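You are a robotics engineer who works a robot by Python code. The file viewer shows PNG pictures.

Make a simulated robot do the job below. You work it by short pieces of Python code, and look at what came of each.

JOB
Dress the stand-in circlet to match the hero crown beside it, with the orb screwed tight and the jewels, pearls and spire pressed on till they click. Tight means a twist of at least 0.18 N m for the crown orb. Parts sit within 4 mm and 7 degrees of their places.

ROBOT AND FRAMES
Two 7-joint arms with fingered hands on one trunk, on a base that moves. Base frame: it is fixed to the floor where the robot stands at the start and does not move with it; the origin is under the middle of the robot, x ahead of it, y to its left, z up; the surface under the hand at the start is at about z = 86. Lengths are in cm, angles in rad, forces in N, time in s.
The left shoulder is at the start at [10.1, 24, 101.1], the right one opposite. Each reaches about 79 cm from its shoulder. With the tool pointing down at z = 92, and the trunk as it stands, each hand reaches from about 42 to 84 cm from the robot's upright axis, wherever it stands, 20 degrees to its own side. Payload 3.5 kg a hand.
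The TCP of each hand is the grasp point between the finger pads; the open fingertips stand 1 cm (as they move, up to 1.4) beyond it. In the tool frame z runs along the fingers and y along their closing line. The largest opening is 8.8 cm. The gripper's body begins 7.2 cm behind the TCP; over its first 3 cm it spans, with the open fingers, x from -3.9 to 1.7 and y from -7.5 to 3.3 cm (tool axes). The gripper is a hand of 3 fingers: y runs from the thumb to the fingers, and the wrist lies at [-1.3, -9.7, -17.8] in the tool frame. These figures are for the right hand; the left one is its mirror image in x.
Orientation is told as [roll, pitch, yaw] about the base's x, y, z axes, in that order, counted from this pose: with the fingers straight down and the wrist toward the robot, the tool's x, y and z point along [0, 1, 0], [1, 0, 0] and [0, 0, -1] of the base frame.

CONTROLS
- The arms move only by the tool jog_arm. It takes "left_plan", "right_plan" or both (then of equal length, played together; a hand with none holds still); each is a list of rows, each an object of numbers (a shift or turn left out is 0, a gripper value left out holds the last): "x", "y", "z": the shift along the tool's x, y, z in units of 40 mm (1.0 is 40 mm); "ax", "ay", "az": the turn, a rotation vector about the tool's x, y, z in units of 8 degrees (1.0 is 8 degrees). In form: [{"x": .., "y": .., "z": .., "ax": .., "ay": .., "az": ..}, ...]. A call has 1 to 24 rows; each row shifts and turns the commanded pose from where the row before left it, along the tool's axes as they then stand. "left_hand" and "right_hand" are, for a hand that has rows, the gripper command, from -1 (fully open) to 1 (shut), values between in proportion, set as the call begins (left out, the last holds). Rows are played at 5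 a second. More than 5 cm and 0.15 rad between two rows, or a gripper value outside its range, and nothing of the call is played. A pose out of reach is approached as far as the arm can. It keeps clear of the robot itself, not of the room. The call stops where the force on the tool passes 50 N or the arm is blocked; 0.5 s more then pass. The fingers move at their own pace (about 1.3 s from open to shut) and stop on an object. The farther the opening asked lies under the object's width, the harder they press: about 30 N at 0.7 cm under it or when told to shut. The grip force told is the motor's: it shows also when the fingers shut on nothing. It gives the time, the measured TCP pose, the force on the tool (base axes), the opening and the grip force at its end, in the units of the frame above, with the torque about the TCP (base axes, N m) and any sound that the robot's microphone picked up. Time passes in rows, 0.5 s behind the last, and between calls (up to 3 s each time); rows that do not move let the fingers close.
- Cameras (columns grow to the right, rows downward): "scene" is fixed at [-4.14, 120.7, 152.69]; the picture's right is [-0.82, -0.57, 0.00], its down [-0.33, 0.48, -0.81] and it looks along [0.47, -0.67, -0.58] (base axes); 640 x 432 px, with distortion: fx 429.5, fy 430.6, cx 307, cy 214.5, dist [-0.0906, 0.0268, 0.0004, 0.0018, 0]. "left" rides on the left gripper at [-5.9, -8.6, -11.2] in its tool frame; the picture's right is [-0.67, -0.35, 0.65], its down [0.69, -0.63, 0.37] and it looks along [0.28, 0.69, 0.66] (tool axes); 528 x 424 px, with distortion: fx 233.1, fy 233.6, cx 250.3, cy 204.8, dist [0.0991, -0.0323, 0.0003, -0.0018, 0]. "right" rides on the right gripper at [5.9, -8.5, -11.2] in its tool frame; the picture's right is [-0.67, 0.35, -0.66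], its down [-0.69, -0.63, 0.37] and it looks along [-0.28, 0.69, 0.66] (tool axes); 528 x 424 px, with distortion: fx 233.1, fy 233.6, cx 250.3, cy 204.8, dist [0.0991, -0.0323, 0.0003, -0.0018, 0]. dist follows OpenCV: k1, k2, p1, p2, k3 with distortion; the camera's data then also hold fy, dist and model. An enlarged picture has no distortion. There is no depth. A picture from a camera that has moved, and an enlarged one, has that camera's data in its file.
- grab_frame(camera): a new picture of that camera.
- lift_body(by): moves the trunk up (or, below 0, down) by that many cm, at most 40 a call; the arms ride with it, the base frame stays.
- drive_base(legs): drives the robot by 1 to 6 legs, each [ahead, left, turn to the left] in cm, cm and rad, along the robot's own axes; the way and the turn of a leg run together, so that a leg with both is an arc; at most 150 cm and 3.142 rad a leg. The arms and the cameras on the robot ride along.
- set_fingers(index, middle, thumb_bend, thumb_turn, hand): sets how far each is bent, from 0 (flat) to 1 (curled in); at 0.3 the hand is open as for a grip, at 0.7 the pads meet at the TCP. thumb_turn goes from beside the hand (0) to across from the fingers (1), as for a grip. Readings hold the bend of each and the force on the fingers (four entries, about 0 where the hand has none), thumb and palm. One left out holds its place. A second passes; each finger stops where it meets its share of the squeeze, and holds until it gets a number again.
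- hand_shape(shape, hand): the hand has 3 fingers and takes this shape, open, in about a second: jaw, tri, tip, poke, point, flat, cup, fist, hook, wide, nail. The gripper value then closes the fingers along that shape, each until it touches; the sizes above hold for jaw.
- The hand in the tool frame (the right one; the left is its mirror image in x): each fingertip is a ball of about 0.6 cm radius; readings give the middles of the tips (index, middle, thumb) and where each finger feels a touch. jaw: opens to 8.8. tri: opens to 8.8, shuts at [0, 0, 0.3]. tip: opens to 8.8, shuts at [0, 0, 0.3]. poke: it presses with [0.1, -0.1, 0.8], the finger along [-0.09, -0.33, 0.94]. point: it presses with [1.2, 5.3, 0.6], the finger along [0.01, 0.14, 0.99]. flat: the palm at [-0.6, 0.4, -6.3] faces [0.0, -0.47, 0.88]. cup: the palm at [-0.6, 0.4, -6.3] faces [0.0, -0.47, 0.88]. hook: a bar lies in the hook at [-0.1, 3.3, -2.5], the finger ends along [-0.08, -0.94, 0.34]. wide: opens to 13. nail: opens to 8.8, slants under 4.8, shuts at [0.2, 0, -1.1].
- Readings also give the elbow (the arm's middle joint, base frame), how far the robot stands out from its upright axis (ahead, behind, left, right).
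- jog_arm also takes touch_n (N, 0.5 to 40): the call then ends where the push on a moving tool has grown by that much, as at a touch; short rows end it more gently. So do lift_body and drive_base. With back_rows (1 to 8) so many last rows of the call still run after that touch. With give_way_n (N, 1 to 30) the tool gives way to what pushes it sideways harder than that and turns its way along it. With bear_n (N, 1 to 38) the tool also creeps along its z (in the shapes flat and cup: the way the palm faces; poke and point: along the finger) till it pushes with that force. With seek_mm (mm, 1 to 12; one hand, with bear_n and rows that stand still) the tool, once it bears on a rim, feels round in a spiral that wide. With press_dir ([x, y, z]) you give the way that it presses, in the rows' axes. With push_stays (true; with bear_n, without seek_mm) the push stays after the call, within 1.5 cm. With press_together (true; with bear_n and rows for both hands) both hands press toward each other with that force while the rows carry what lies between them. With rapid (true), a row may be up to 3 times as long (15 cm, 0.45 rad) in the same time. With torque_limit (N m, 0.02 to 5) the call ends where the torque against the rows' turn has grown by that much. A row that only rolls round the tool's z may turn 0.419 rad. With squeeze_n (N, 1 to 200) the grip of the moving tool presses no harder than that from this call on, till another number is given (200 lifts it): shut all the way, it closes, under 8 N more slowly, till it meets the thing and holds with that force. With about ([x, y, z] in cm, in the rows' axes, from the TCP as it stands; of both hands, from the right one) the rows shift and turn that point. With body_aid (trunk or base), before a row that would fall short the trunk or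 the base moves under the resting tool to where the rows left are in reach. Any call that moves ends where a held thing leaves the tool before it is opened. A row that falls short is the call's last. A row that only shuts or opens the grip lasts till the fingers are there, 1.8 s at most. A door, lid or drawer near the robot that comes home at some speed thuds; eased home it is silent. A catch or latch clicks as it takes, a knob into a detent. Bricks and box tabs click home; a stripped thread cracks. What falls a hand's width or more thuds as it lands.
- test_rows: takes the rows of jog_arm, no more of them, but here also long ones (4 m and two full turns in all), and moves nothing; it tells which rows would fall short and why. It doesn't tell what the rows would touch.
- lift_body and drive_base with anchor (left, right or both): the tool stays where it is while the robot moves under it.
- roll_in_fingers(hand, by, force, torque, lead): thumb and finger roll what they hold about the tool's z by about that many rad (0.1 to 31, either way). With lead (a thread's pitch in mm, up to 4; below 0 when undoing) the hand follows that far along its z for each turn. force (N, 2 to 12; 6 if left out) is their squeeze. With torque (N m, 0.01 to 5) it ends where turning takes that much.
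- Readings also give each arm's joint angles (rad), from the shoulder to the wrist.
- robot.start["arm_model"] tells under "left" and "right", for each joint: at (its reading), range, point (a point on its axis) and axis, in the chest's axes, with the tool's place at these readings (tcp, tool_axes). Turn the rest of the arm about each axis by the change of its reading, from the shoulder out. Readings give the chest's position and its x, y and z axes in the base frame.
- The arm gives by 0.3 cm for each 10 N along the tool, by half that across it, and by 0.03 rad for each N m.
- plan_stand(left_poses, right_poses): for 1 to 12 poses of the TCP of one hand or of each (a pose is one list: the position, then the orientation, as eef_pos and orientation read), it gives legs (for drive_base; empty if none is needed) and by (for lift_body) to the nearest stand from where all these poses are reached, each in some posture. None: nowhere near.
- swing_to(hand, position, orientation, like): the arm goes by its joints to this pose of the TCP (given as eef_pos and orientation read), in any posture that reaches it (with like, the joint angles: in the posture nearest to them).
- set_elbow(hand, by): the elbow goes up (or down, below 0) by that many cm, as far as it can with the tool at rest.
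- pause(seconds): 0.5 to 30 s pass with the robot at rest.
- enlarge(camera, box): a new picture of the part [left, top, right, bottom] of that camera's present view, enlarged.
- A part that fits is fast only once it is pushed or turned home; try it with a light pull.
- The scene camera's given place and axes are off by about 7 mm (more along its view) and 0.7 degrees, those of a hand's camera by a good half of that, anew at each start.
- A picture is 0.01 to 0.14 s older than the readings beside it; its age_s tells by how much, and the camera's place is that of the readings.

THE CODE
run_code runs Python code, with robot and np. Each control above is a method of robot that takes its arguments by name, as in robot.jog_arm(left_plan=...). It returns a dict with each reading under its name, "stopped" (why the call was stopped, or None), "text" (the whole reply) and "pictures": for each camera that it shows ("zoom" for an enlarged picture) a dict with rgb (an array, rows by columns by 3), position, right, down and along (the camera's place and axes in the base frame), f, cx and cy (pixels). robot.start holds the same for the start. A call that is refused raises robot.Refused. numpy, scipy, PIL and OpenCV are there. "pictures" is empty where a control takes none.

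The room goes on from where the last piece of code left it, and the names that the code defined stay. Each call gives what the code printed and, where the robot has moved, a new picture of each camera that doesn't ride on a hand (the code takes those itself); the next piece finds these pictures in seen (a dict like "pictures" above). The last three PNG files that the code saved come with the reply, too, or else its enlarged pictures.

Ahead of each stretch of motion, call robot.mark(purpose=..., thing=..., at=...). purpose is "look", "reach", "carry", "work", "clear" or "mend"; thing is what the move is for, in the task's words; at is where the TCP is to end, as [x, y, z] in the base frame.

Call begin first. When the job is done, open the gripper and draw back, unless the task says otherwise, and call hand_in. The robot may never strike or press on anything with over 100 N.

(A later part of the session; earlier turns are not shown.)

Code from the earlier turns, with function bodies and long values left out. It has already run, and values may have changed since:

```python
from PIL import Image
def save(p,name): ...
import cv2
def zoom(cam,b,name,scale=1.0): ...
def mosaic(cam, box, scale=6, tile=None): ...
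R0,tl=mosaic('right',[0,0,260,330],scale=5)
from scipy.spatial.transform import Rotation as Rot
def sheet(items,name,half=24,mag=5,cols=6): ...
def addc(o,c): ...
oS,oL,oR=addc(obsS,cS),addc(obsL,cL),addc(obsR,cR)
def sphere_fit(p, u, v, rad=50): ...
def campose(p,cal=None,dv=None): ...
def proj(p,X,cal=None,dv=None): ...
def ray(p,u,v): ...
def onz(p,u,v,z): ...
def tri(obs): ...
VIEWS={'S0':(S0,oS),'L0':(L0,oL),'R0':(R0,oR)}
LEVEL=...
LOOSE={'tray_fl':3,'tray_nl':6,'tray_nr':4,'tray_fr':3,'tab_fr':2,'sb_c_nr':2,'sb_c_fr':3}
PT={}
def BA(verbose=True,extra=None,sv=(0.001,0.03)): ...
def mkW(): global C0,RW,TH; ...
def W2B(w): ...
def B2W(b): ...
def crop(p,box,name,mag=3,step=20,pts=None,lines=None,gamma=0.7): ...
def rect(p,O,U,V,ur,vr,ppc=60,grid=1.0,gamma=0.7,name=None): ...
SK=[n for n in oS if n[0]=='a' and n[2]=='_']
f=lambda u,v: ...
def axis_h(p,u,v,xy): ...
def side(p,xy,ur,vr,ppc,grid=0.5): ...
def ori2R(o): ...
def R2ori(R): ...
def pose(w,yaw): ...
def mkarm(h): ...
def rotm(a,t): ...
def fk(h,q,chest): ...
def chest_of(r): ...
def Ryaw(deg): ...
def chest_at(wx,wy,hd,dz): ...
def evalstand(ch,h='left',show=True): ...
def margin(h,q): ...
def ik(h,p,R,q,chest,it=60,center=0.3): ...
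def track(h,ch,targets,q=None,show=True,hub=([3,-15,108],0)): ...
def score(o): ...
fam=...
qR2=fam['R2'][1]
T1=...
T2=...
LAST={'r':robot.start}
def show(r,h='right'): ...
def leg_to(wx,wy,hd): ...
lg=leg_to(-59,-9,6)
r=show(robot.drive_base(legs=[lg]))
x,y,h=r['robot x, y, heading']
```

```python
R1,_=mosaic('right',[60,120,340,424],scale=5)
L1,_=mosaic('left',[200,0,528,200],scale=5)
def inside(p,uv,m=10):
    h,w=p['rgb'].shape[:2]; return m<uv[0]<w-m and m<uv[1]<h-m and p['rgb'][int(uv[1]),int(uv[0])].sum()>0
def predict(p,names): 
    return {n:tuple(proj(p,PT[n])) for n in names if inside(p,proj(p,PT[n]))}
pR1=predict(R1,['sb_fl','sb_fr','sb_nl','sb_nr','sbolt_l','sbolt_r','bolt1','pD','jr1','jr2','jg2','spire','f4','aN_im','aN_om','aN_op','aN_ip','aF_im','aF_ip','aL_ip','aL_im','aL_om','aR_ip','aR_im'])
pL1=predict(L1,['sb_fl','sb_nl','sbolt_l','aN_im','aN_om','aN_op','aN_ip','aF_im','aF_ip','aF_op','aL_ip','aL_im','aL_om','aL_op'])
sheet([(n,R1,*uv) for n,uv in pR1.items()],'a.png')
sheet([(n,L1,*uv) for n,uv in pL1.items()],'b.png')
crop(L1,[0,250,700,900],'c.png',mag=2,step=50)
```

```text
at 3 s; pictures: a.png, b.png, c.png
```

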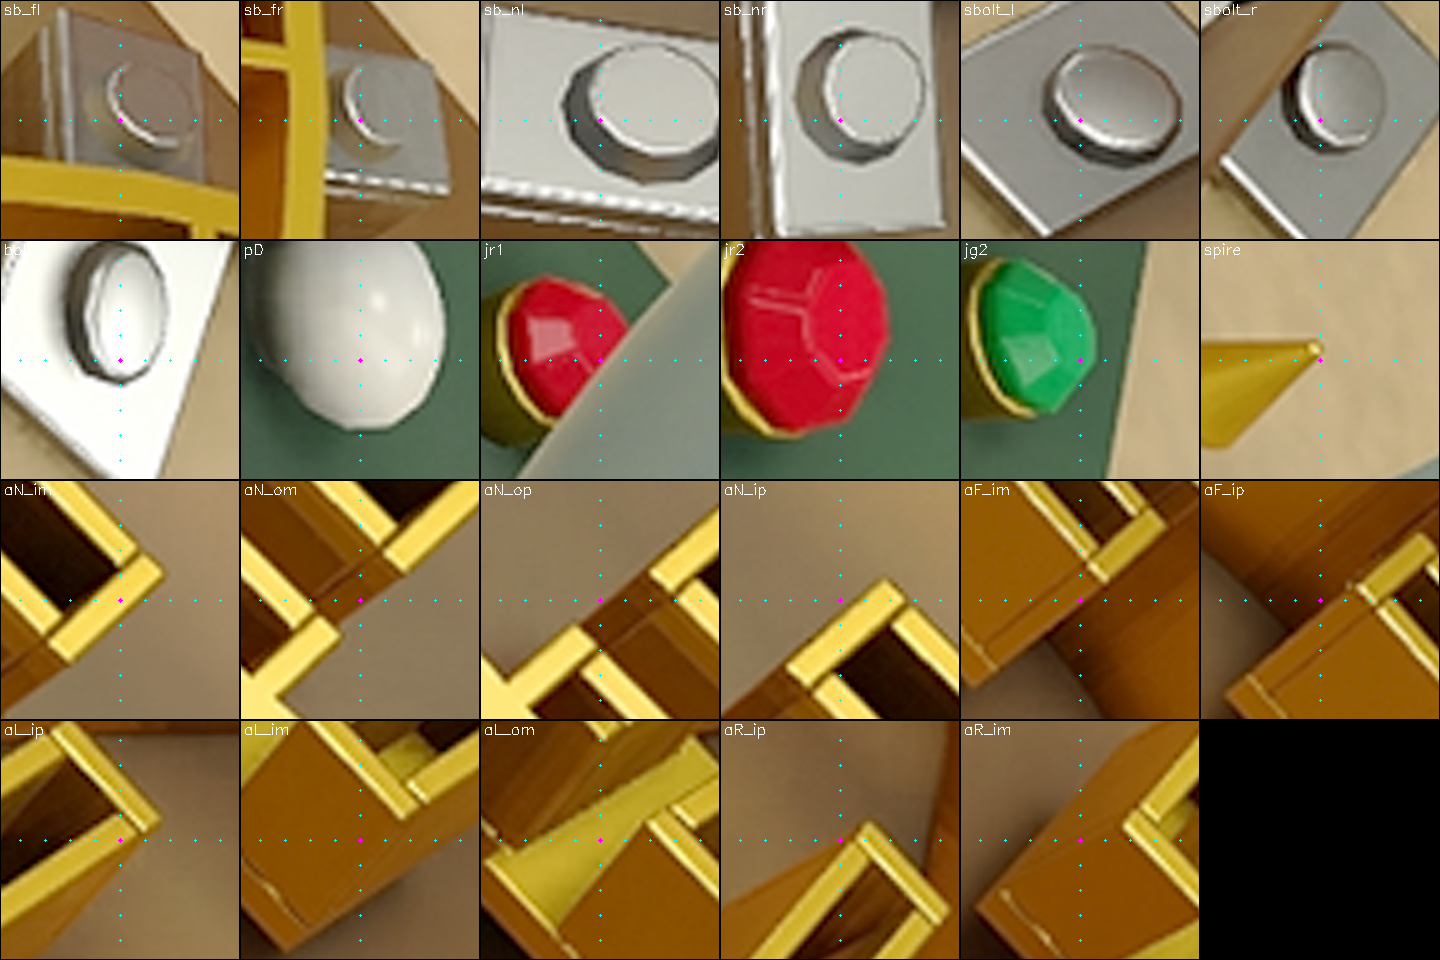

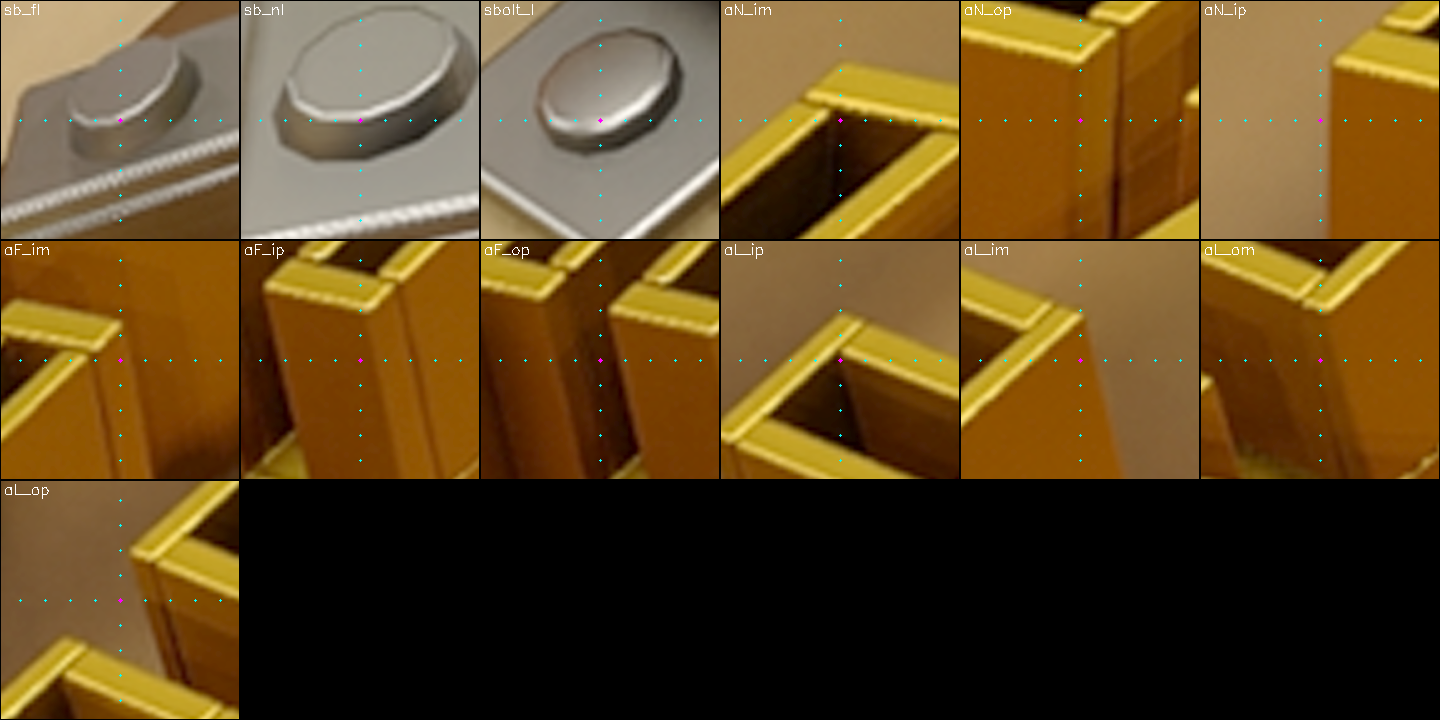

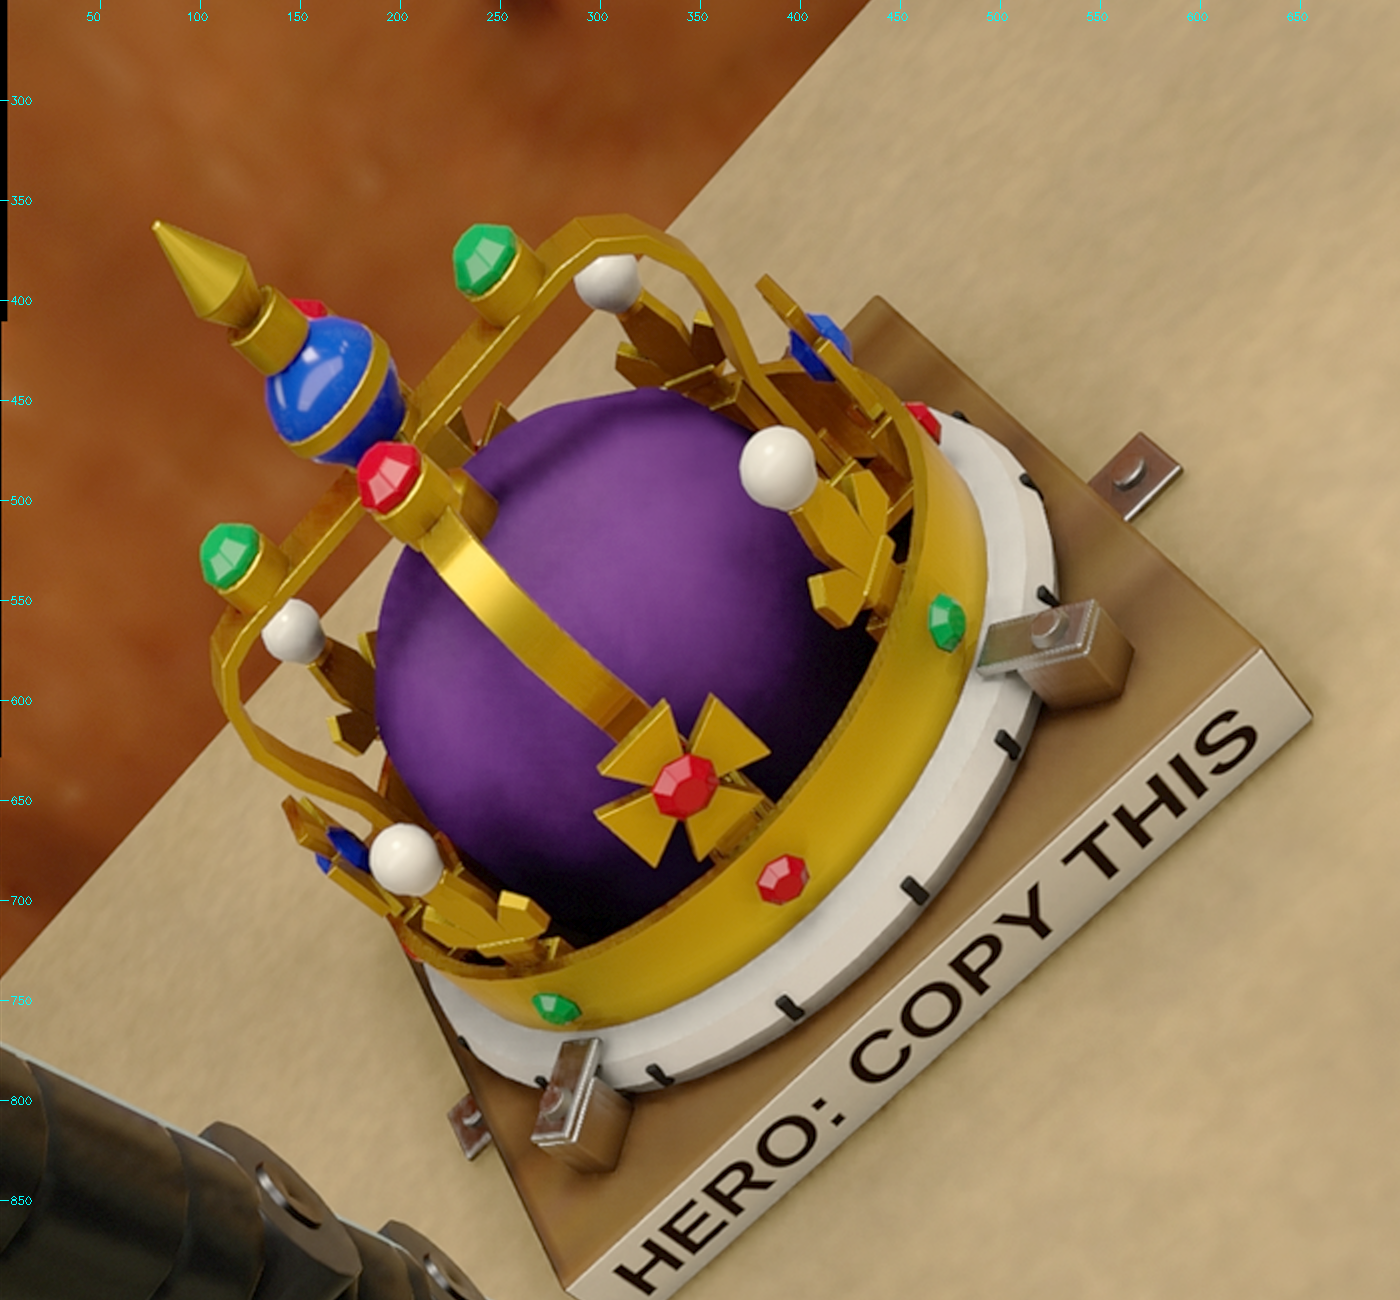

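```python
def fromsheet(pred,xy,half=24,mag=5,cols=6):
    s=2*half*mag; out={}
    for i,(n,(u,v)) in enumerate(pred.items()):
        if n in xy: out[n]=(u+(xy[n][0]-(i%cols*s+s/2))/mag, v+(xy[n][1]-(i//cols*s+s/2))/mag)
    return out
oR1=fromsheet(pR1,{'sb_fl':(152,99),'sb_fr':(383,101),'sb_nl':(654,100),'sb_nr':(874,90),'sbolt_l':(1117,96),'sbolt_r':(1342,94),'bolt1':(124,309),'pD':(360,328),'jr2':(846,323),'jg2':(1075,331),'spire':(1317,348),
 'aN_im':(165,573),'aN_om':(405,573),'aN_op':(648,574),'aN_ip':(886,579),'aF_im':(1101,583),'aF_ip':(1356,590),'aL_ip':(161,821),'aL_im':(404,821),'aL_om':(645,820),'aR_ip':(868,821),'aR_im':(1122,826)})
oL1=fromsheet(pL1,{'sb_fl':(124,82),'sb_nl':(372,64),'sbolt_l':(608,83),'aN_im':(842,63),'aN_op':(1084,64),'aN_ip':(1331,61),'aF_im':(124,322),'aF_ip':(370,312),'aF_op':(608,309),'aL_ip':(846,315),'aL_im':(1085,314),'aL_om':(1324,311),'aL_op':(129,552)})
for n,uv in {'h_spire':(157,224),'h_pNR':(778,467),'h_pNL':(406,860),'h_bolt':(1047,622)}.items(): oL1[n]=(uv[0]/2,250+uv[1]/2)
for n,uv in {'h_spire':(489,45),'h_pNR':(1217,449),'h_pNL':(774,990),'h_bolt':(1447,675)}.items(): oS[n]=(200+uv[0]/1.8,780+uv[1]/1.8)
for n in SK: LOOSE[n]=1.0
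VIEWS['R1']=(R1,oR1); VIEWS['L1']=(L1,oL1)
s=BA(False,sv=(0.0012,0.05)); mkW()
for k in VIEWS: print(k,np.round(VIEWS[k][0].get('dv',0),4))
for n in ['f1','f2','f3','f4','stud','hole','pA','pB','spire','aN_im','sb_nl','h_spire','h_pNR']: print(n,np.round(B2W(PT[n]),2))
```

```text
S0 rms 0.35 {}
L0 rms 0.20 {}
R0 rms 0.24 {}
R1 rms 0.39 {}
L1 rms 0.24 {}
{'scene': array([-0.0015,  0.0044, -0.0036,  0.303 , -0.5981, -0.0238]), 'left': array([ 0.0004, -0.0037,  0.0065, -0.4302,  0.1675,  0.2766]), 'right': array([-0.0067,  0.0108, -0.0003, -0.2165,  0.1161,  0.1543])}
C0 [42.12952092 56.21921178  0.        ] TH 17.297459111823635
S0 0
L0 [ 0.0002 -0.0002 -0.0004  0.0055 -0.0026  0.0093]
R0 [ 0.0007 -0.0006 -0.0005  0.0203  0.015   0.0199]
R1 [-0.0016 -0.      0.     -0.0165 -0.022  -0.0296]
L1 [ 0.0003  0.0002  0.0002 -0.0079  0.0155 -0.0066]
f1 [  0.47 -27.86  93.58]
f2 [  0.46 -35.79  93.58]
f3 [  7.9  -43.75  93.57]
f4 [  7.89 -51.69  93.58]
stud [ 18.86 -39.79  99.51]
hole [ 13.9  -39.79  98.75]
pA [ 31.13 -24.33  87.2 ]
pB [  4.83 -30.12  88.27]
spire [ 38.13 -31.92  90.41]
aN_im [-6.68 -0.82 93.95]
sb_nl [-8.29  8.3  91.76]
h_spire [ 20.96  32.78 110.43]
h_pNR [14.74 26.62 98.6 ]
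at 3 s; pictures: none, as the robot has not moved
```

```python
def scale_prior(cal,dv,X):
    c=np.mean([X[n] for n in ['sb_fl','sb_fr','sb_nl','sb_nr']],0)
    return np.array([np.linalg.norm(X['f1']-X['f4'])-np.hypot(7.5,24),np.hypot(*(X['hole']-c)[:2])-np.hypot(14,40),np.hypot(*(X['stud']-c)[:2])-np.hypot(19,40)])/0.03
s=BA(False,extra=scale_prior,sv=(0.0015,0.06)); mkW()
for k in VIEWS: print(k,np.round(VIEWS[k][0].get('dv',0),4))
for n in ['f1','f2','f3','f4','stud','hole','pA','pB','spire','aN_im','sb_nl','h_spire','h_pNR']: print(n,np.round(B2W(PT[n]),2))
ch=chest_of(LAST['r']); qs=np.array(LAST['r']['right_joint angles'])
qg,e,P=ik('right',W2B([8,-28,106]),Ryaw(0),[2.1,1.0,-1.4,1.7,1.75,-1.7,1.8],ch); print(np.round(qg,2),e,B2W(P[3]))
for s_ in np.linspace(0,1,11):
    x,R,P,A=fk('right',qs+(qg-qs)*s_,ch); print(np.round(B2W(x)),np.round(RW.T@R[:,2],2),np.round(B2W(P[5])),np.round(B2W(P[3])))
```

```text
S0 rms 0.37 {}
L0 rms 0.21 {}
R0 rms 0.22 {}
R1 rms 0.39 {}
L1 rms 0.24 {}
{'scene': array([-0.0015,  0.0034, -0.0032, -0.0125, -0.4498, -0.3766]), 'left': array([ 0.0007, -0.0043,  0.006 , -0.5315,  0.1042,  0.5397]), 'right': array([-0.0062,  0.0117, -0.0003, -0.1705, -0.0327,  0.3892])}
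C0 [42.52280303 56.40577043  0.        ] TH 17.316690504483528
S0 0
L0 [-0.0001 -0.0006 -0.0008  0.0299 -0.0183  0.0115]
R0 [ 0.0003 -0.0009 -0.0011  0.04   -0.0148  0.0315]
R1 [-0.0015  0.0002  0.0003 -0.0401  0.005  -0.0454]
L1 [ 0.0007  0.0006  0.0005 -0.0319  0.0311 -0.0082]
f1 [  0.47 -27.99  93.33]
f2 [  0.46 -35.98  93.33]
f3 [  7.95 -43.99  93.33]
f4 [  7.95 -51.98  93.33]
stud [ 18.97 -40.01  99.3 ]
hole [ 13.99 -40.    98.54]
pA [ 31.34 -24.48  86.92]
pB [  4.87 -30.29  87.98]
spire [ 38.37 -32.11  90.15]
aN_im [-6.72 -0.83 93.7 ]
sb_nl [-8.34  8.34 91.5 ]
h_spire [ 21.08  32.94 110.28]
h_pNR [14.83 26.75 98.37]
[ 1.93  1.19 -0.99  1.45  1.91 -1.89  1.37] 0.0019857781218386703 [-20.3922796  -47.0766512  111.17956681]
[-20.  -4. 120.] [ 0.  0. -1.] [-29.  -7. 138.] [-30. -34. 130.]
[-21.   1. 120.] [-0.26  0.38 -0.89] [-26.  -8. 138.] [-28. -35. 128.]
[-23.   6. 124.] [-0.5   0.71 -0.5 ] [-23. -10. 137.] [-26. -37. 127.]
[-22.   8. 131.] [-0.5   0.86  0.09] [-19. -12. 136.] [-24. -38. 125.]
[-17.   6. 139.] [-0.17  0.77  0.61] [-16. -14. 135.] [-23. -39. 123.]
[ -7.   1. 143.] [0.37 0.5  0.79] [-13. -16. 134.] [-22. -40. 121.]
[  3.  -6. 141.] [0.83 0.17 0.52] [-10. -18. 132.] [-21. -42. 119.]
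[ 11. -13. 133.] [ 1.   -0.06 -0.02] [ -8. -21. 130.] [-21. -43. 117.]
[ 14. -19. 123.] [ 0.81 -0.14 -0.56] [ -5. -24. 128.] [-20. -44. 115.]
[ 12. -24. 113.] [ 0.42 -0.09 -0.9 ] [ -3. -26. 126.] [-20. -46. 113.]
[  8. -28. 106.] [ 0.  0. -1.] [ -2. -29. 124.] [-20. -47. 111.]
at 3 s; pictures: none, as the robot has not moved
```

```python
def fl(x): return [float(v) for v in x]
robot.mark(purpose='reach',thing='red cross',at=fl(W2B([7.97,-28,92.3])))
r=show(robot.swing_to(hand='right',position=fl(W2B([7.97,-28,105])),orientation=[0,0,float(TH)],like=fl(qg)))
p=robot.grab_frame(camera='right')['pictures']['right']
Image.fromarray(cv2.resize(p['rgb'],None,fx=2,fy=2,interpolation=cv2.INTER_CUBIC)).save('right.png')
print(r['text'])
```

```text
t 8.0 stop None W [  8.02 -27.88 104.96] yaw 0.04 tilt [0.23 0.11] F(W) [-0.4 -0.6 -1.1] T [0.04, 0.0, -0.02] open 8.77 grip 0.1
   q [1.904, 1.215, -0.988, 1.494, 1.895, -1.873, 1.388] elbowW [-21. -48. 111.] tips [[0.53, 4.84, 0.19], [-0.91, 4.96, 0.33], [0.06, -4.9, 0.16]] ff [0.1, 0.0, 0.0, 0.1, 0.1, 0.0]
t: 8.0
left_eef_pos: [7.16, 79.51, 118.08]
left_orientation: [-0.001, 0.001, 0.401]
left_ft_force: [-0.2, 0.1, 0.1]
left_wrist_torque: [0.0, -0.01, -0.02]
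left_opening: 8.77
left_gripper_force: 0.0
left_shape: jaw
left_bend: [0.3, 0.3, 0.3, 0.97]
left_finger forces: [0.1, 0.0, 0.0, 0.0, 0.1, 0.1]
left_fingertips: [[-0.51, 4.97, 0.16], [0.91, 4.99, 0.32], [0.01, -5.09, 0.11]]
left_joint angles: [0.061, 1.904, 1.361, 1.777, 2.88, -2.538, 1.593]
left_elbow: [-18.26, 83.22, 113.13]
right_eef_pos: [58.48, 32.18, 104.96]
right_orientation: [0.002, -0.004, 0.303]
right_ft_force: [-0.2, -0.7, -1.1]
right_wrist_torque: [0.04, 0.0, -0.02]
right_opening: 8.77
right_gripper_force: 0.1
right_shape: jaw
right_bend: [0.3, 0.3, 0.3, 0.97]
right_finger forces: [0.1, 0.0, 0.0, 0.1, 0.1, 0.0]
right_fingertips: [[0.53, 4.84, 0.19], [-0.91, 4.96, 0.33], [0.06, -4.9, 0.16]]
right_joint angles: [1.904, 1.215, -0.988, 1.494, 1.895, -1.873, 1.388]
right_elbow: [36.8, 4.8, 110.71]
trunk travel left (down, up): [-11.1, 34.4]
robot x, y, heading: [-11.48, 30.3, 0.402]
stands out: [71.6, 25.9, 58.2, 49.2]
chest position: [-5.45, 32.69, 102.05]
chest axes: [[0.8757, 0.3703, -0.3098], [-0.3897, 0.921, -0.0006], [0.2851, 0.1212, 0.9508]]
at 8 s; pictures: scene, right.png
```

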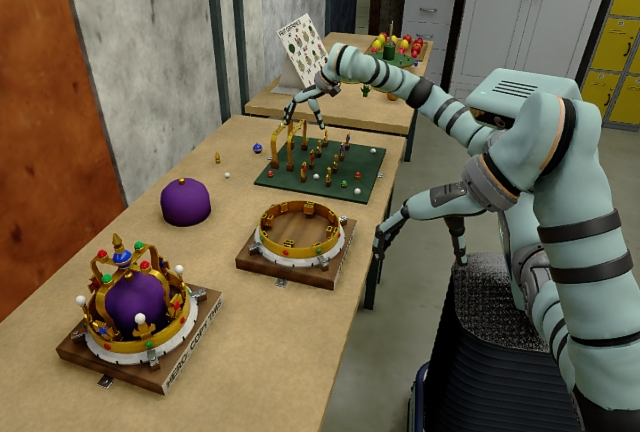

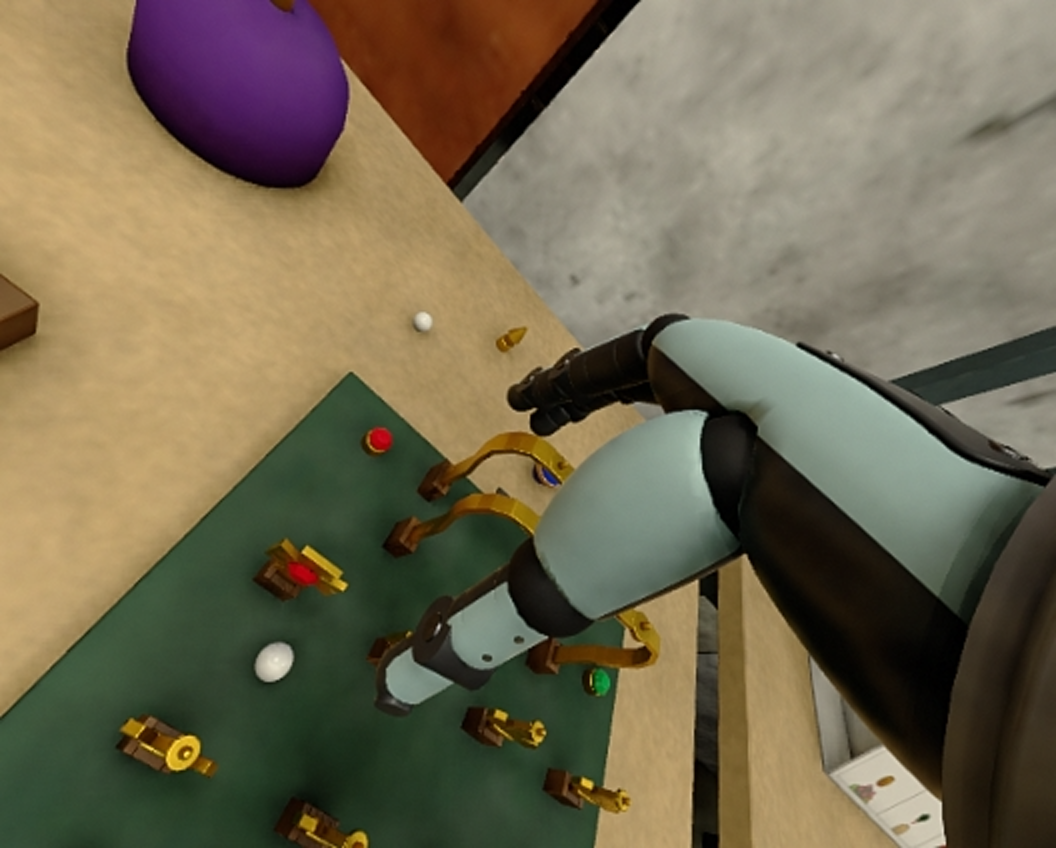

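```python
R2,_=mosaic('right',[45,145,330,424],scale=5)
S2,_=mosaic('scene',[265,75,365,141],scale=6)
pR2=predict(R2,['pA','pB','spire','jr1','jg2','f1','f3','f4','n2','w1','tray_fl'])
sheet([(n,R2,*uv) for n,uv in pR2.items()],'a.png',half=40,mag=3)
def toolpose(r,h='right'): return np.array(r[h+'_eef_pos']),ori2R(r[h+'_orientation'])
def circ(p,X,rad,n=24):
    C,_=campose(p); d=X-C; d/=np.linalg.norm(d); a=np.cross(d,[0,0,1]); a/=np.linalg.norm(a); b=np.cross(d,a)
    return [X+rad*(np.cos(t)*a+np.sin(t)*b) for t in np.linspace(0,2*np.pi,n+1)]
def around(p,X,half,name=None,mag=3,**kw):
    u,v=proj(p,X); hw,hh=(half if np.ndim(half) else (half,half))
    return crop(p,[int(u)-hw,int(v)-hh,int(u)+hw,int(v)+hh],name,mag=mag,**kw)
tp,tR=toolpose(LAST['r']); tips=[tp+tR@np.array(t) for t in LAST['r']['right_fingertips']]
Image.fromarray(np.hstack([around(R2,tips[i],130,lines=[circ(R2,t,0.6) for t in tips],gamma=0.5) for i in [0,2]])).save('b.png')
around(S2,tp,(170,90),'c.png',mag=4,lines=[circ(S2,t,0.6) for t in tips],gamma=0.5);
```

```text
at 8 s; pictures: a.png, b.png, c.png
```

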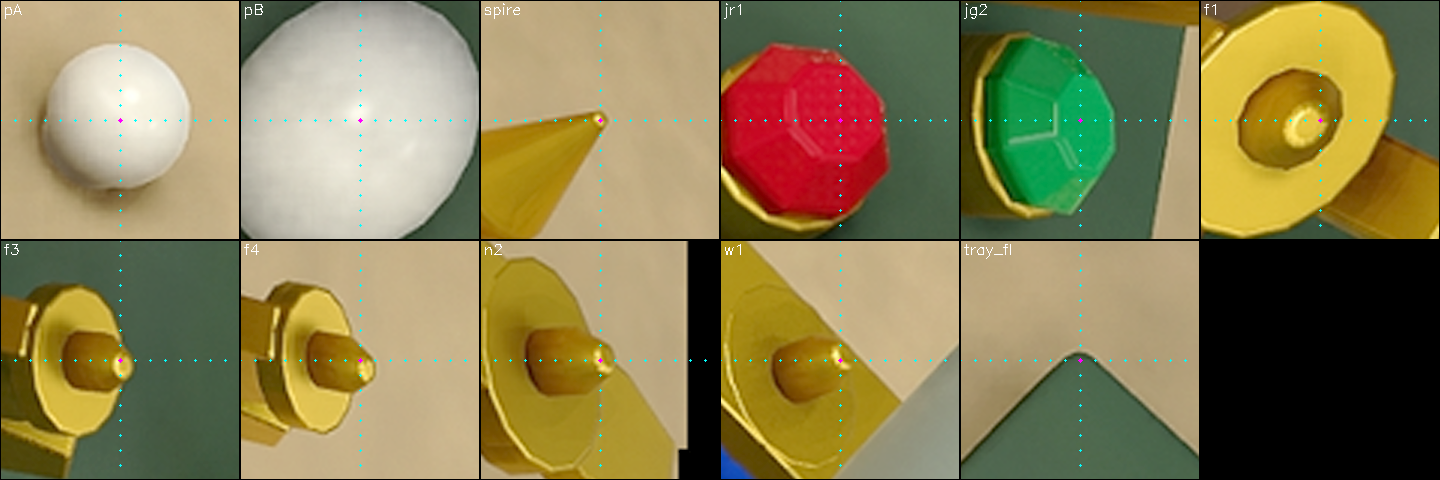

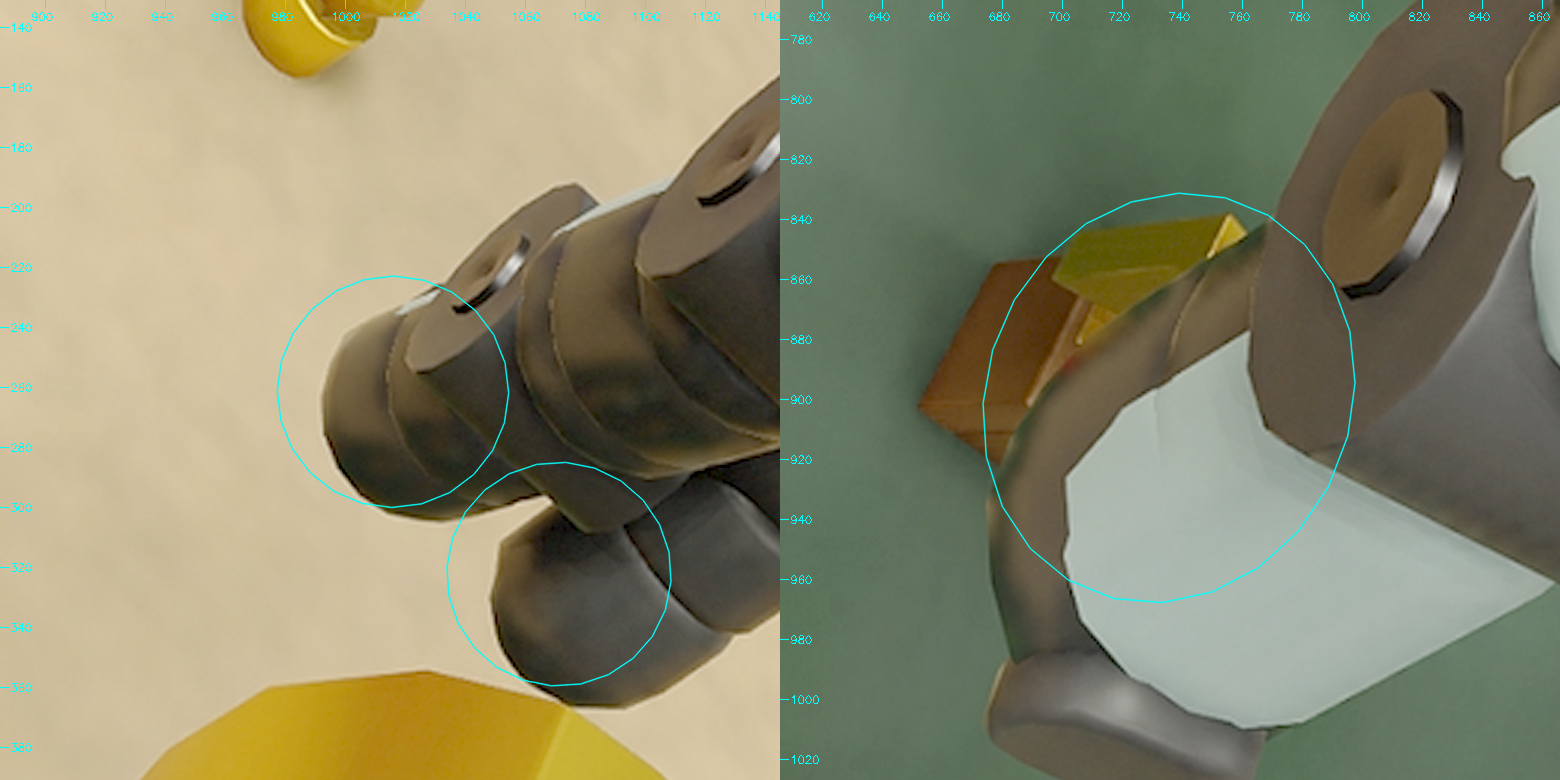

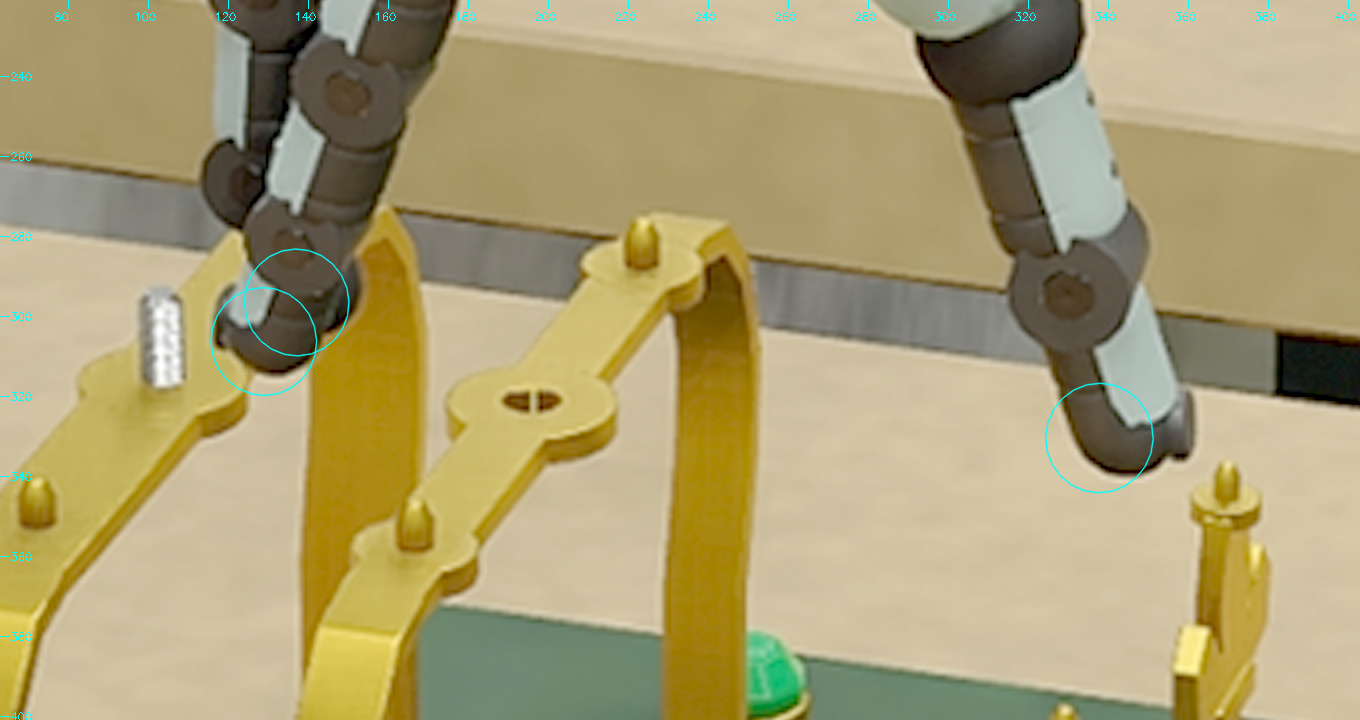

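```python
oR2=fromsheet(pR2,{'pA':(119,116),'spire':(600,118),'jr1':(826,112),'jg2':(1085,121),'f1':(1305,127),'f3':(123,367),'f4':(366,369),'n2':(604,359),'w1':(842,358)},half=40,mag=3)
oR2['pB']=sphere_fit(R2,*pR2['pB'],rad=75)[:2]
oR2.update(t2i=(1029,267.5),t2m=(1085,330),t2t=(739,942))
oS2={'t2i':(132,301.5),'t2t':(344,327)}
TIPS={}  # name -> (view, nominal world point)
for n,t in zip(['t2i','t2m','t2t'],tips): TIPS[n]=('R2',t); PT[n]=t.copy(); LEVEL.append([n]); LOOSE[n]=2
VIEWS['R2']=(R2,oR2); VIEWS['S2']=(S2,oS2)
def extra(cal,dv,X):
    r=[scale_prior(cal,dv,X)]
    for n,(k,t) in TIPS.items():
        C=np.array(VIEWS[k][0]['position']); d=dv[k]
        r.append((X[n]-(C+d[3:]+Rot.from_rotvec(d[:3]).apply(t-C)))/0.06)
    return np.concatenate(r)
def refit(names=()):
    s=BA(False,extra=extra,sv=(0.0015,0.05)); mkW()
    for k in list(VIEWS)[-4:]: print(k,np.round(VIEWS[k][0].get('dv',0),4))
    for n in names: print(n,np.round(B2W(PT[n]),2))
refit(['f1','f2','f3','f4','stud','hole','pA','pB','spire','aN_im','sb_nl'])
for n in TIPS: print(n,np.round(RW.T@(PT[n]-TIPS[n][1]),2))
```

```text
S0 rms 0.38 {}
L0 rms 0.23 {}
R0 rms 0.29 {}
R1 rms 0.40 {}
L1 rms 0.23 {}
R2 rms 0.55 {'jr1': (1.9, 0.9)}
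S2 rms 1.06 {'t2t': (1.5, -0.6)}
{'scene': array([-0.0015,  0.0024, -0.0039, -0.1367, -0.2341, -0.29  ]), 'left': array([-0.0001, -0.0045,  0.0054, -0.5522,  0.1655,  0.8469]), 'right': array([-0.0048,  0.0104, -0.0005, -0.3091, -0.15  ,  0.7093])}
C0 [42.65910102 56.60281029  0.        ] TH 17.38594135131646
R1 [-0.0026  0.      0.0001 -0.0683  0.0012 -0.0052]
L1 [ 0.0003  0.0006  0.0002 -0.0183  0.0088 -0.0042]
R2 [ 0.0004 -0.0004 -0.0002  0.035  -0.0276 -0.0482]
S2 0
f1 [  0.48 -28.    93.11]
f2 [  0.47 -35.98  93.11]
f3 [  7.95 -43.99  93.1 ]
f4 [  7.95 -51.98  93.1 ]
stud [ 18.98 -40.    99.07]
hole [ 13.99 -40.    98.31]
pA [ 31.32 -24.47  86.73]
pB [  4.86 -30.28  87.77]
spire [ 38.34 -32.1   89.95]
aN_im [-6.72 -0.83 93.49]
sb_nl [-8.34  8.34 91.29]
t2i [ 0.07 -0.03 -0.03]
t2m [ 0.05 -0.04 -0.02]
t2t [-0.08 -0.05 -0.08]
at 8 s; pictures: none, as the robot has not moved
```

```python
from scipy.spatial.transform import Slerp
def cur():
    return toolpose(LAST['r'])
def rows_from(poses,p0=None,R0=None):
    if p0 is None: p0,R0=cur()
    rows=[]
    for p,R in poses:
        d=R0.T@(p-p0)/4.0; a=np.degrees(Rot.from_matrix(R0.T@R).as_rotvec())/8
        rows.append({k:round(float(v),5) for k,v in zip(['x','y','z','ax','ay','az'],[*d,*a])}); p0,R0=p,R
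    return rows
def path(wps,Rend=None,vmax=4.0,vend=0.8,acc=1.2,blend=2.5,turn=(0.1,0.9),wmax=0.135,v0=1.0):
    """wps: W points; rounded corners; speed in cm/row; returns poses"""
    p0,R0=cur(); P=[p0]+[W2B(w) for w in wps]; Rend=R0 if Rend is None else Rend
    pts=[P[0]]
    for i in range(1,len(P)-1):
        a,b,c=P[i-1:i+2]; bl=blend[i-1] if np.ndim(blend) else blend
        l1,l2=np.linalg.norm(b-a),np.linalg.norm(c-b)
        r1=min(bl,l1*(0.5 if i>1 else 1)); r2=min(bl,l2*(0.5 if i<len(P)-2 else 1))
        s,e=b+(a-b)/l1*r1,b+(c-b)/l2*r2
        for t in np.linspace(0,1,12): pts.append((1-t)**2*s+2*t*(1-t)*b+t*t*e)
    pts.append(P[-1]); pts=np.array(pts)
    sl=np.r_[0,np.cumsum(np.linalg.norm(np.diff(pts,axis=0),axis=1))]; L=max(sl[-1],1e-6)
    rv=Rot.from_matrix(Rend@R0.T).as_rotvec(); ang=np.linalg.norm(rv)
    ss=np.linspace(0,L,800)
    u=np.clip((ss/L-turn[0])/(turn[1]-turn[0]),0,1); fr=0.6*u+0.4*u*u*(3-2*u)
    v=np.minimum(vmax,np.minimum(np.sqrt(v0**2+2*acc*ss),np.sqrt(vend**2+2*acc*0.6*(L-ss))))
    dt=np.maximum(np.diff(ss)/v[1:],np.diff(fr)*ang/wmax); tt=np.r_[0,np.cumsum(dt)]
    n=max(1,int(np.ceil(tt[-1]))); out=[]
    for t in np.linspace(0,tt[-1],n+1)[1:]:
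        s=np.interp(t,tt,ss); f_=np.interp(t,tt,fr)
        out.append((np.array([np.interp(s,sl,pts[:,k]) for k in range(3)]),Rot.from_rotvec(rv*f_).as_matrix()@R0))
    return out
def gv(opening): return float(np.clip(1-opening/4.4,-1,1))
def go(wps,R=None,hand=None,test=True,kw=None,**pk):
    poses=path(wps,R,**pk); rows=rows_from(poses); kw=dict(kw or {})
    if hand is not None: kw['right_hand']=hand
    assert len(rows)<=48,len(rows)
    chunks=[rows] if len(rows)<=24 else [rows[:len(rows)//2],rows[len(rows)//2:]]
    for c in chunks:
        if test:
            t=robot.test_rows(right_plan=c)['text']
            if 'short' in t and 'no row' not in t.lower() and 'none' not in t.lower(): print('TEST:',t); raise RuntimeError('rows fall short')
        r=robot.jog_arm(right_plan=c,**kw); print(len(c),'rows',end=' '); show(r)
        if r['stopped']: break
    return r
def still(n=1,**kw): return show(robot.jog_arm(right_plan=[{}]*n,**kw))
def handpic(name='right.png',c='right',mag=2):
    p=robot.grab_frame(camera=c)['pictures'][c]
    Image.fromarray(cv2.resize(p['rgb'],None,fx=mag,fy=mag,interpolation=cv2.INTER_CUBIC)).save(name); return p
def rawproj(p,X):
    C,R=campose(p); x=(np.asarray(X)-C)@R; a,b=x[0]/x[2],x[1]/x[2]; k1,k2,p1,p2,k3=p['dist']; r2=a*a+b*b; s=1+k1*r2+k2*r2*r2
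    return np.array([(a*s+2*p1*a*b+p2*(r2+2*a*a))*p['f']+p['cx'],(b*s+p1*(r2+2*b*b)+2*p2*a*b)*p['fy']+p['cy']])
def look(cam,X,w=None):
    """enlarged picture centred on base point X"""
    p=robot.grab_frame(camera=cam)['pictures'][cam]; p['cam']=cam
    u,v=rawproj(p,X); H_,W_=p['rgb'].shape[:2]; w=w or (90 if cam=='scene' else 110); h=w*H_/W_
    l=int(np.clip(u-w/2,0,W_-w)); t=int(np.clip(v-h/2,0,H_-h))
    z=robot.enlarge(camera=cam,box=[l,t,int(l+w),int(t+h)])['pictures']['zoom']; z['cam']=cam
    return z
def full(p,name=None,mag=2,**kw): return crop(p,[0,0,p['rgb'].shape[1],p['rgb'].shape[0]],name,mag=mag,**{'step':50,**kw})
tgt=[7.96,-28+0.2,92.7]
print(robot.test_rows(right_plan=rows_from(path([tgt],Ryaw(0),vmax=2)))['text'])
```

```text
every row is in reach
right fingertips at the last pose, as now bent (base frame): [[63.0, 34.2, 92.5], [63.5, 32.9, 92.4], [53.7, 30.8, 92.7]]
at 8 s; pictures: scene
```

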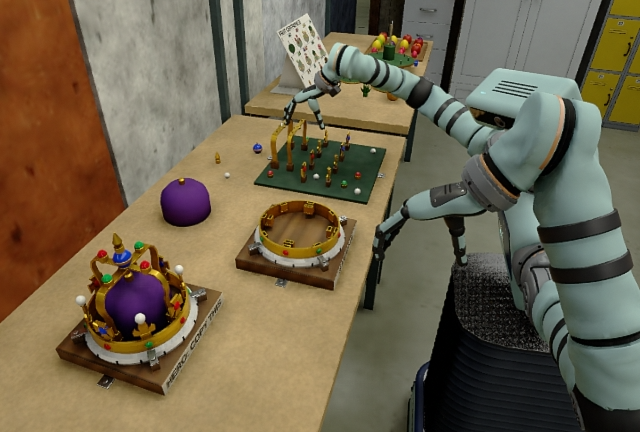

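```python
def go(wps,R=None,hand=None,test=True,kw=None,**pk):
    poses=path(wps,R,**pk); rows=rows_from(poses); kw=dict(kw or {})
    if hand is not None: kw['right_hand']=hand
    assert len(rows)<=48,len(rows)
    chunks=[rows] if len(rows)<=24 else [rows[:len(rows)//2],rows[len(rows)//2:]]
    for c in chunks:
        if test:
            t=robot.test_rows(right_plan=c)['text']
            if 'every row is in reach' not in t: print('TEST:',t); raise RuntimeError('rows fall short')
        r=robot.jog_arm(right_plan=c,**kw); print(len(c),'rows',end=' '); show(r)
        if r['stopped']: break
    return r
def tipsW(r=None):
    r=r or LAST['r']; tp,tR=toolpose(r); return [tp+tR@np.array(t) for t in r['right_fingertips']]
r=go([tgt],Ryaw(0),hand=gv(2.4),vmax=2)
X=W2B([7.96,-28,91.5])
a=look('right',X,130); b=look('scene',X,60)
full(a,'a.png',lines=[circ(a,t,0.6) for t in tipsW()]); full(b,'b.png',lines=[circ(b,t,0.6) for t in tipsW()]);
```

```text
7 rows t 9.9 stop None W [  7.68 -27.94  92.68] yaw -0.08 tilt [-0.11 -0.23] F(W) [-1.   0.8 -0.8] T [-0.01, 0.03, -0.02] open 2.4 grip 0.0
   q [1.641, 1.237, -1.009, 1.679, 1.646, -1.627, 1.424] elbowW [-21. -50. 106.] tips [[0.5, 1.73, 0.37], [-0.91, 1.66, 0.32], [0.07, -1.77, 0.16]] ff [0.0, 0.0, 0.0, 0.1, 0.0, 0.0]
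   extra {"right joints allow a turn about the tool's z of": [1.745, -1.92]}
at 10 s; pictures: scene, a.png, b.png
```

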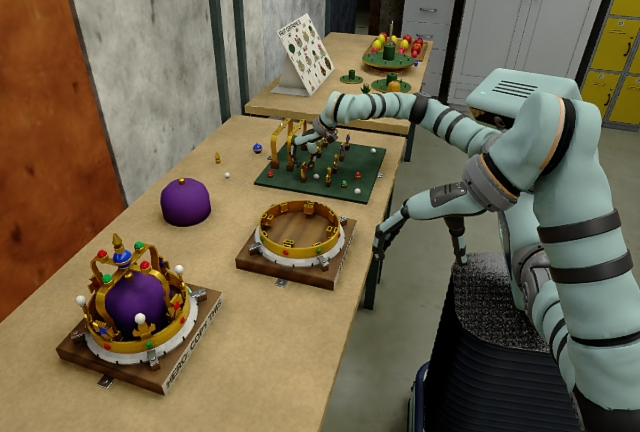

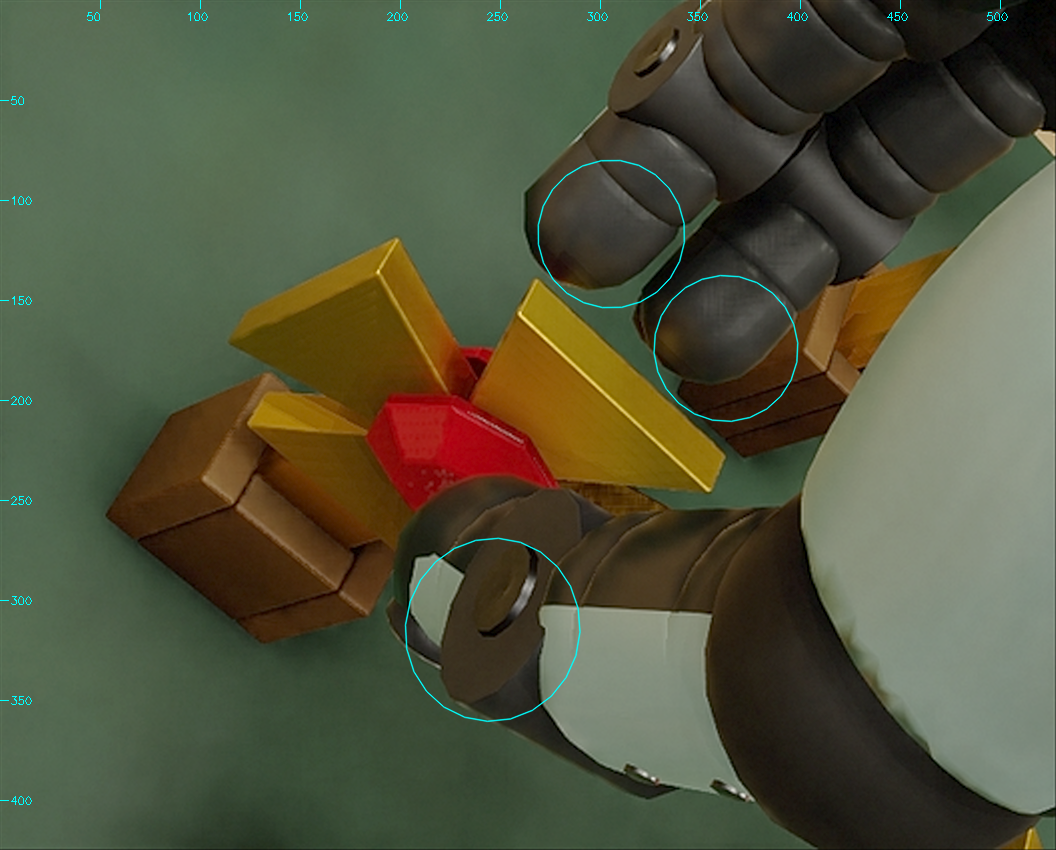

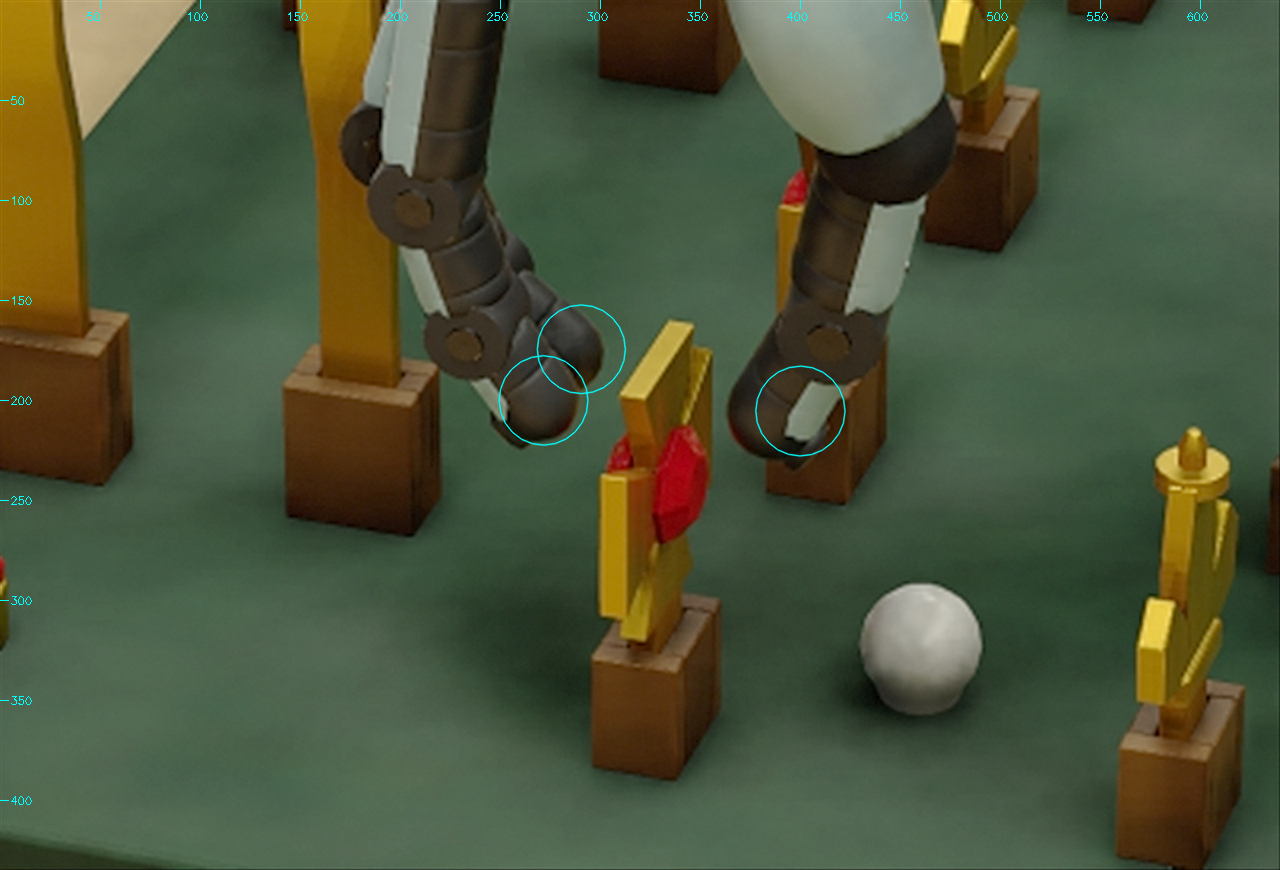

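```python
g=robot.grab_frame(camera='right'); print(g.keys()); print(g['text'])
def camtool(p,r):
    tp,tR=toolpose(r); R=np.c_[p['right'],p['down'],p['along']]; return tR.T@(p['position']-tp),tR.T@R
for p,rr in [(R0,robot.start)]: print(camtool(p,rr))
print(camtool(g['pictures']['right'],LAST['r']))
r=show(robot.pause(seconds=0.5))
g=robot.grab_frame(camera='right'); print(camtool(g['pictures']['right'],LAST['r']))
```

```text
dict_keys(['stopped', 'text', 'taken', 'pictures'])
taken
(array([  5.98003676,  -8.64687842, -11.40675475]), array([[-0.66919513, -0.68593467, -0.28595383],
       [ 0.34912042, -0.62975682,  0.69393887],
       [-0.65596907,  0.36447449,  0.66092782]]))
(array([  6.05972706,  -8.32241968, -11.30770704]), array([[-0.67013859, -0.68516496, -0.28550632],
       [ 0.35004849, -0.63088316,  0.6922891 ],
       [-0.6545261 ,  0.36400605,  0.66266407]]))
t 10.4 stop None W [  7.69 -27.97  92.68] yaw -0.20 tilt [-0.17 -0.17] F(W) [-0.3  0.8  0.4] T [0.01, -0.03, 0.0] open 2.53 grip 0.0
   q [1.642, 1.237, -1.009, 1.677, 1.646, -1.627, 1.424] elbowW [-21. -50. 106.] tips [[0.52, 1.89, 0.29], [-0.93, 1.78, 0.27], [-0.07, -1.89, 0.2]] ff [0.0, 0.1, 0.0, 0.0, 0.0, 0.0]
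   extra {'left_mean force': [-0.09, -0.17, 0.38], 'right_mean force': [0.01, 0.25, -0.16]}
(array([  6.06396833,  -8.34296687, -11.30326466]), array([[-0.66874401, -0.68661276, -0.28514668],
       [ 0.35094635, -0.6297218 ,  0.69299651],
       [-0.65545252,  0.36345226,  0.66208241]]))
at 10 s; pictures: scene
```

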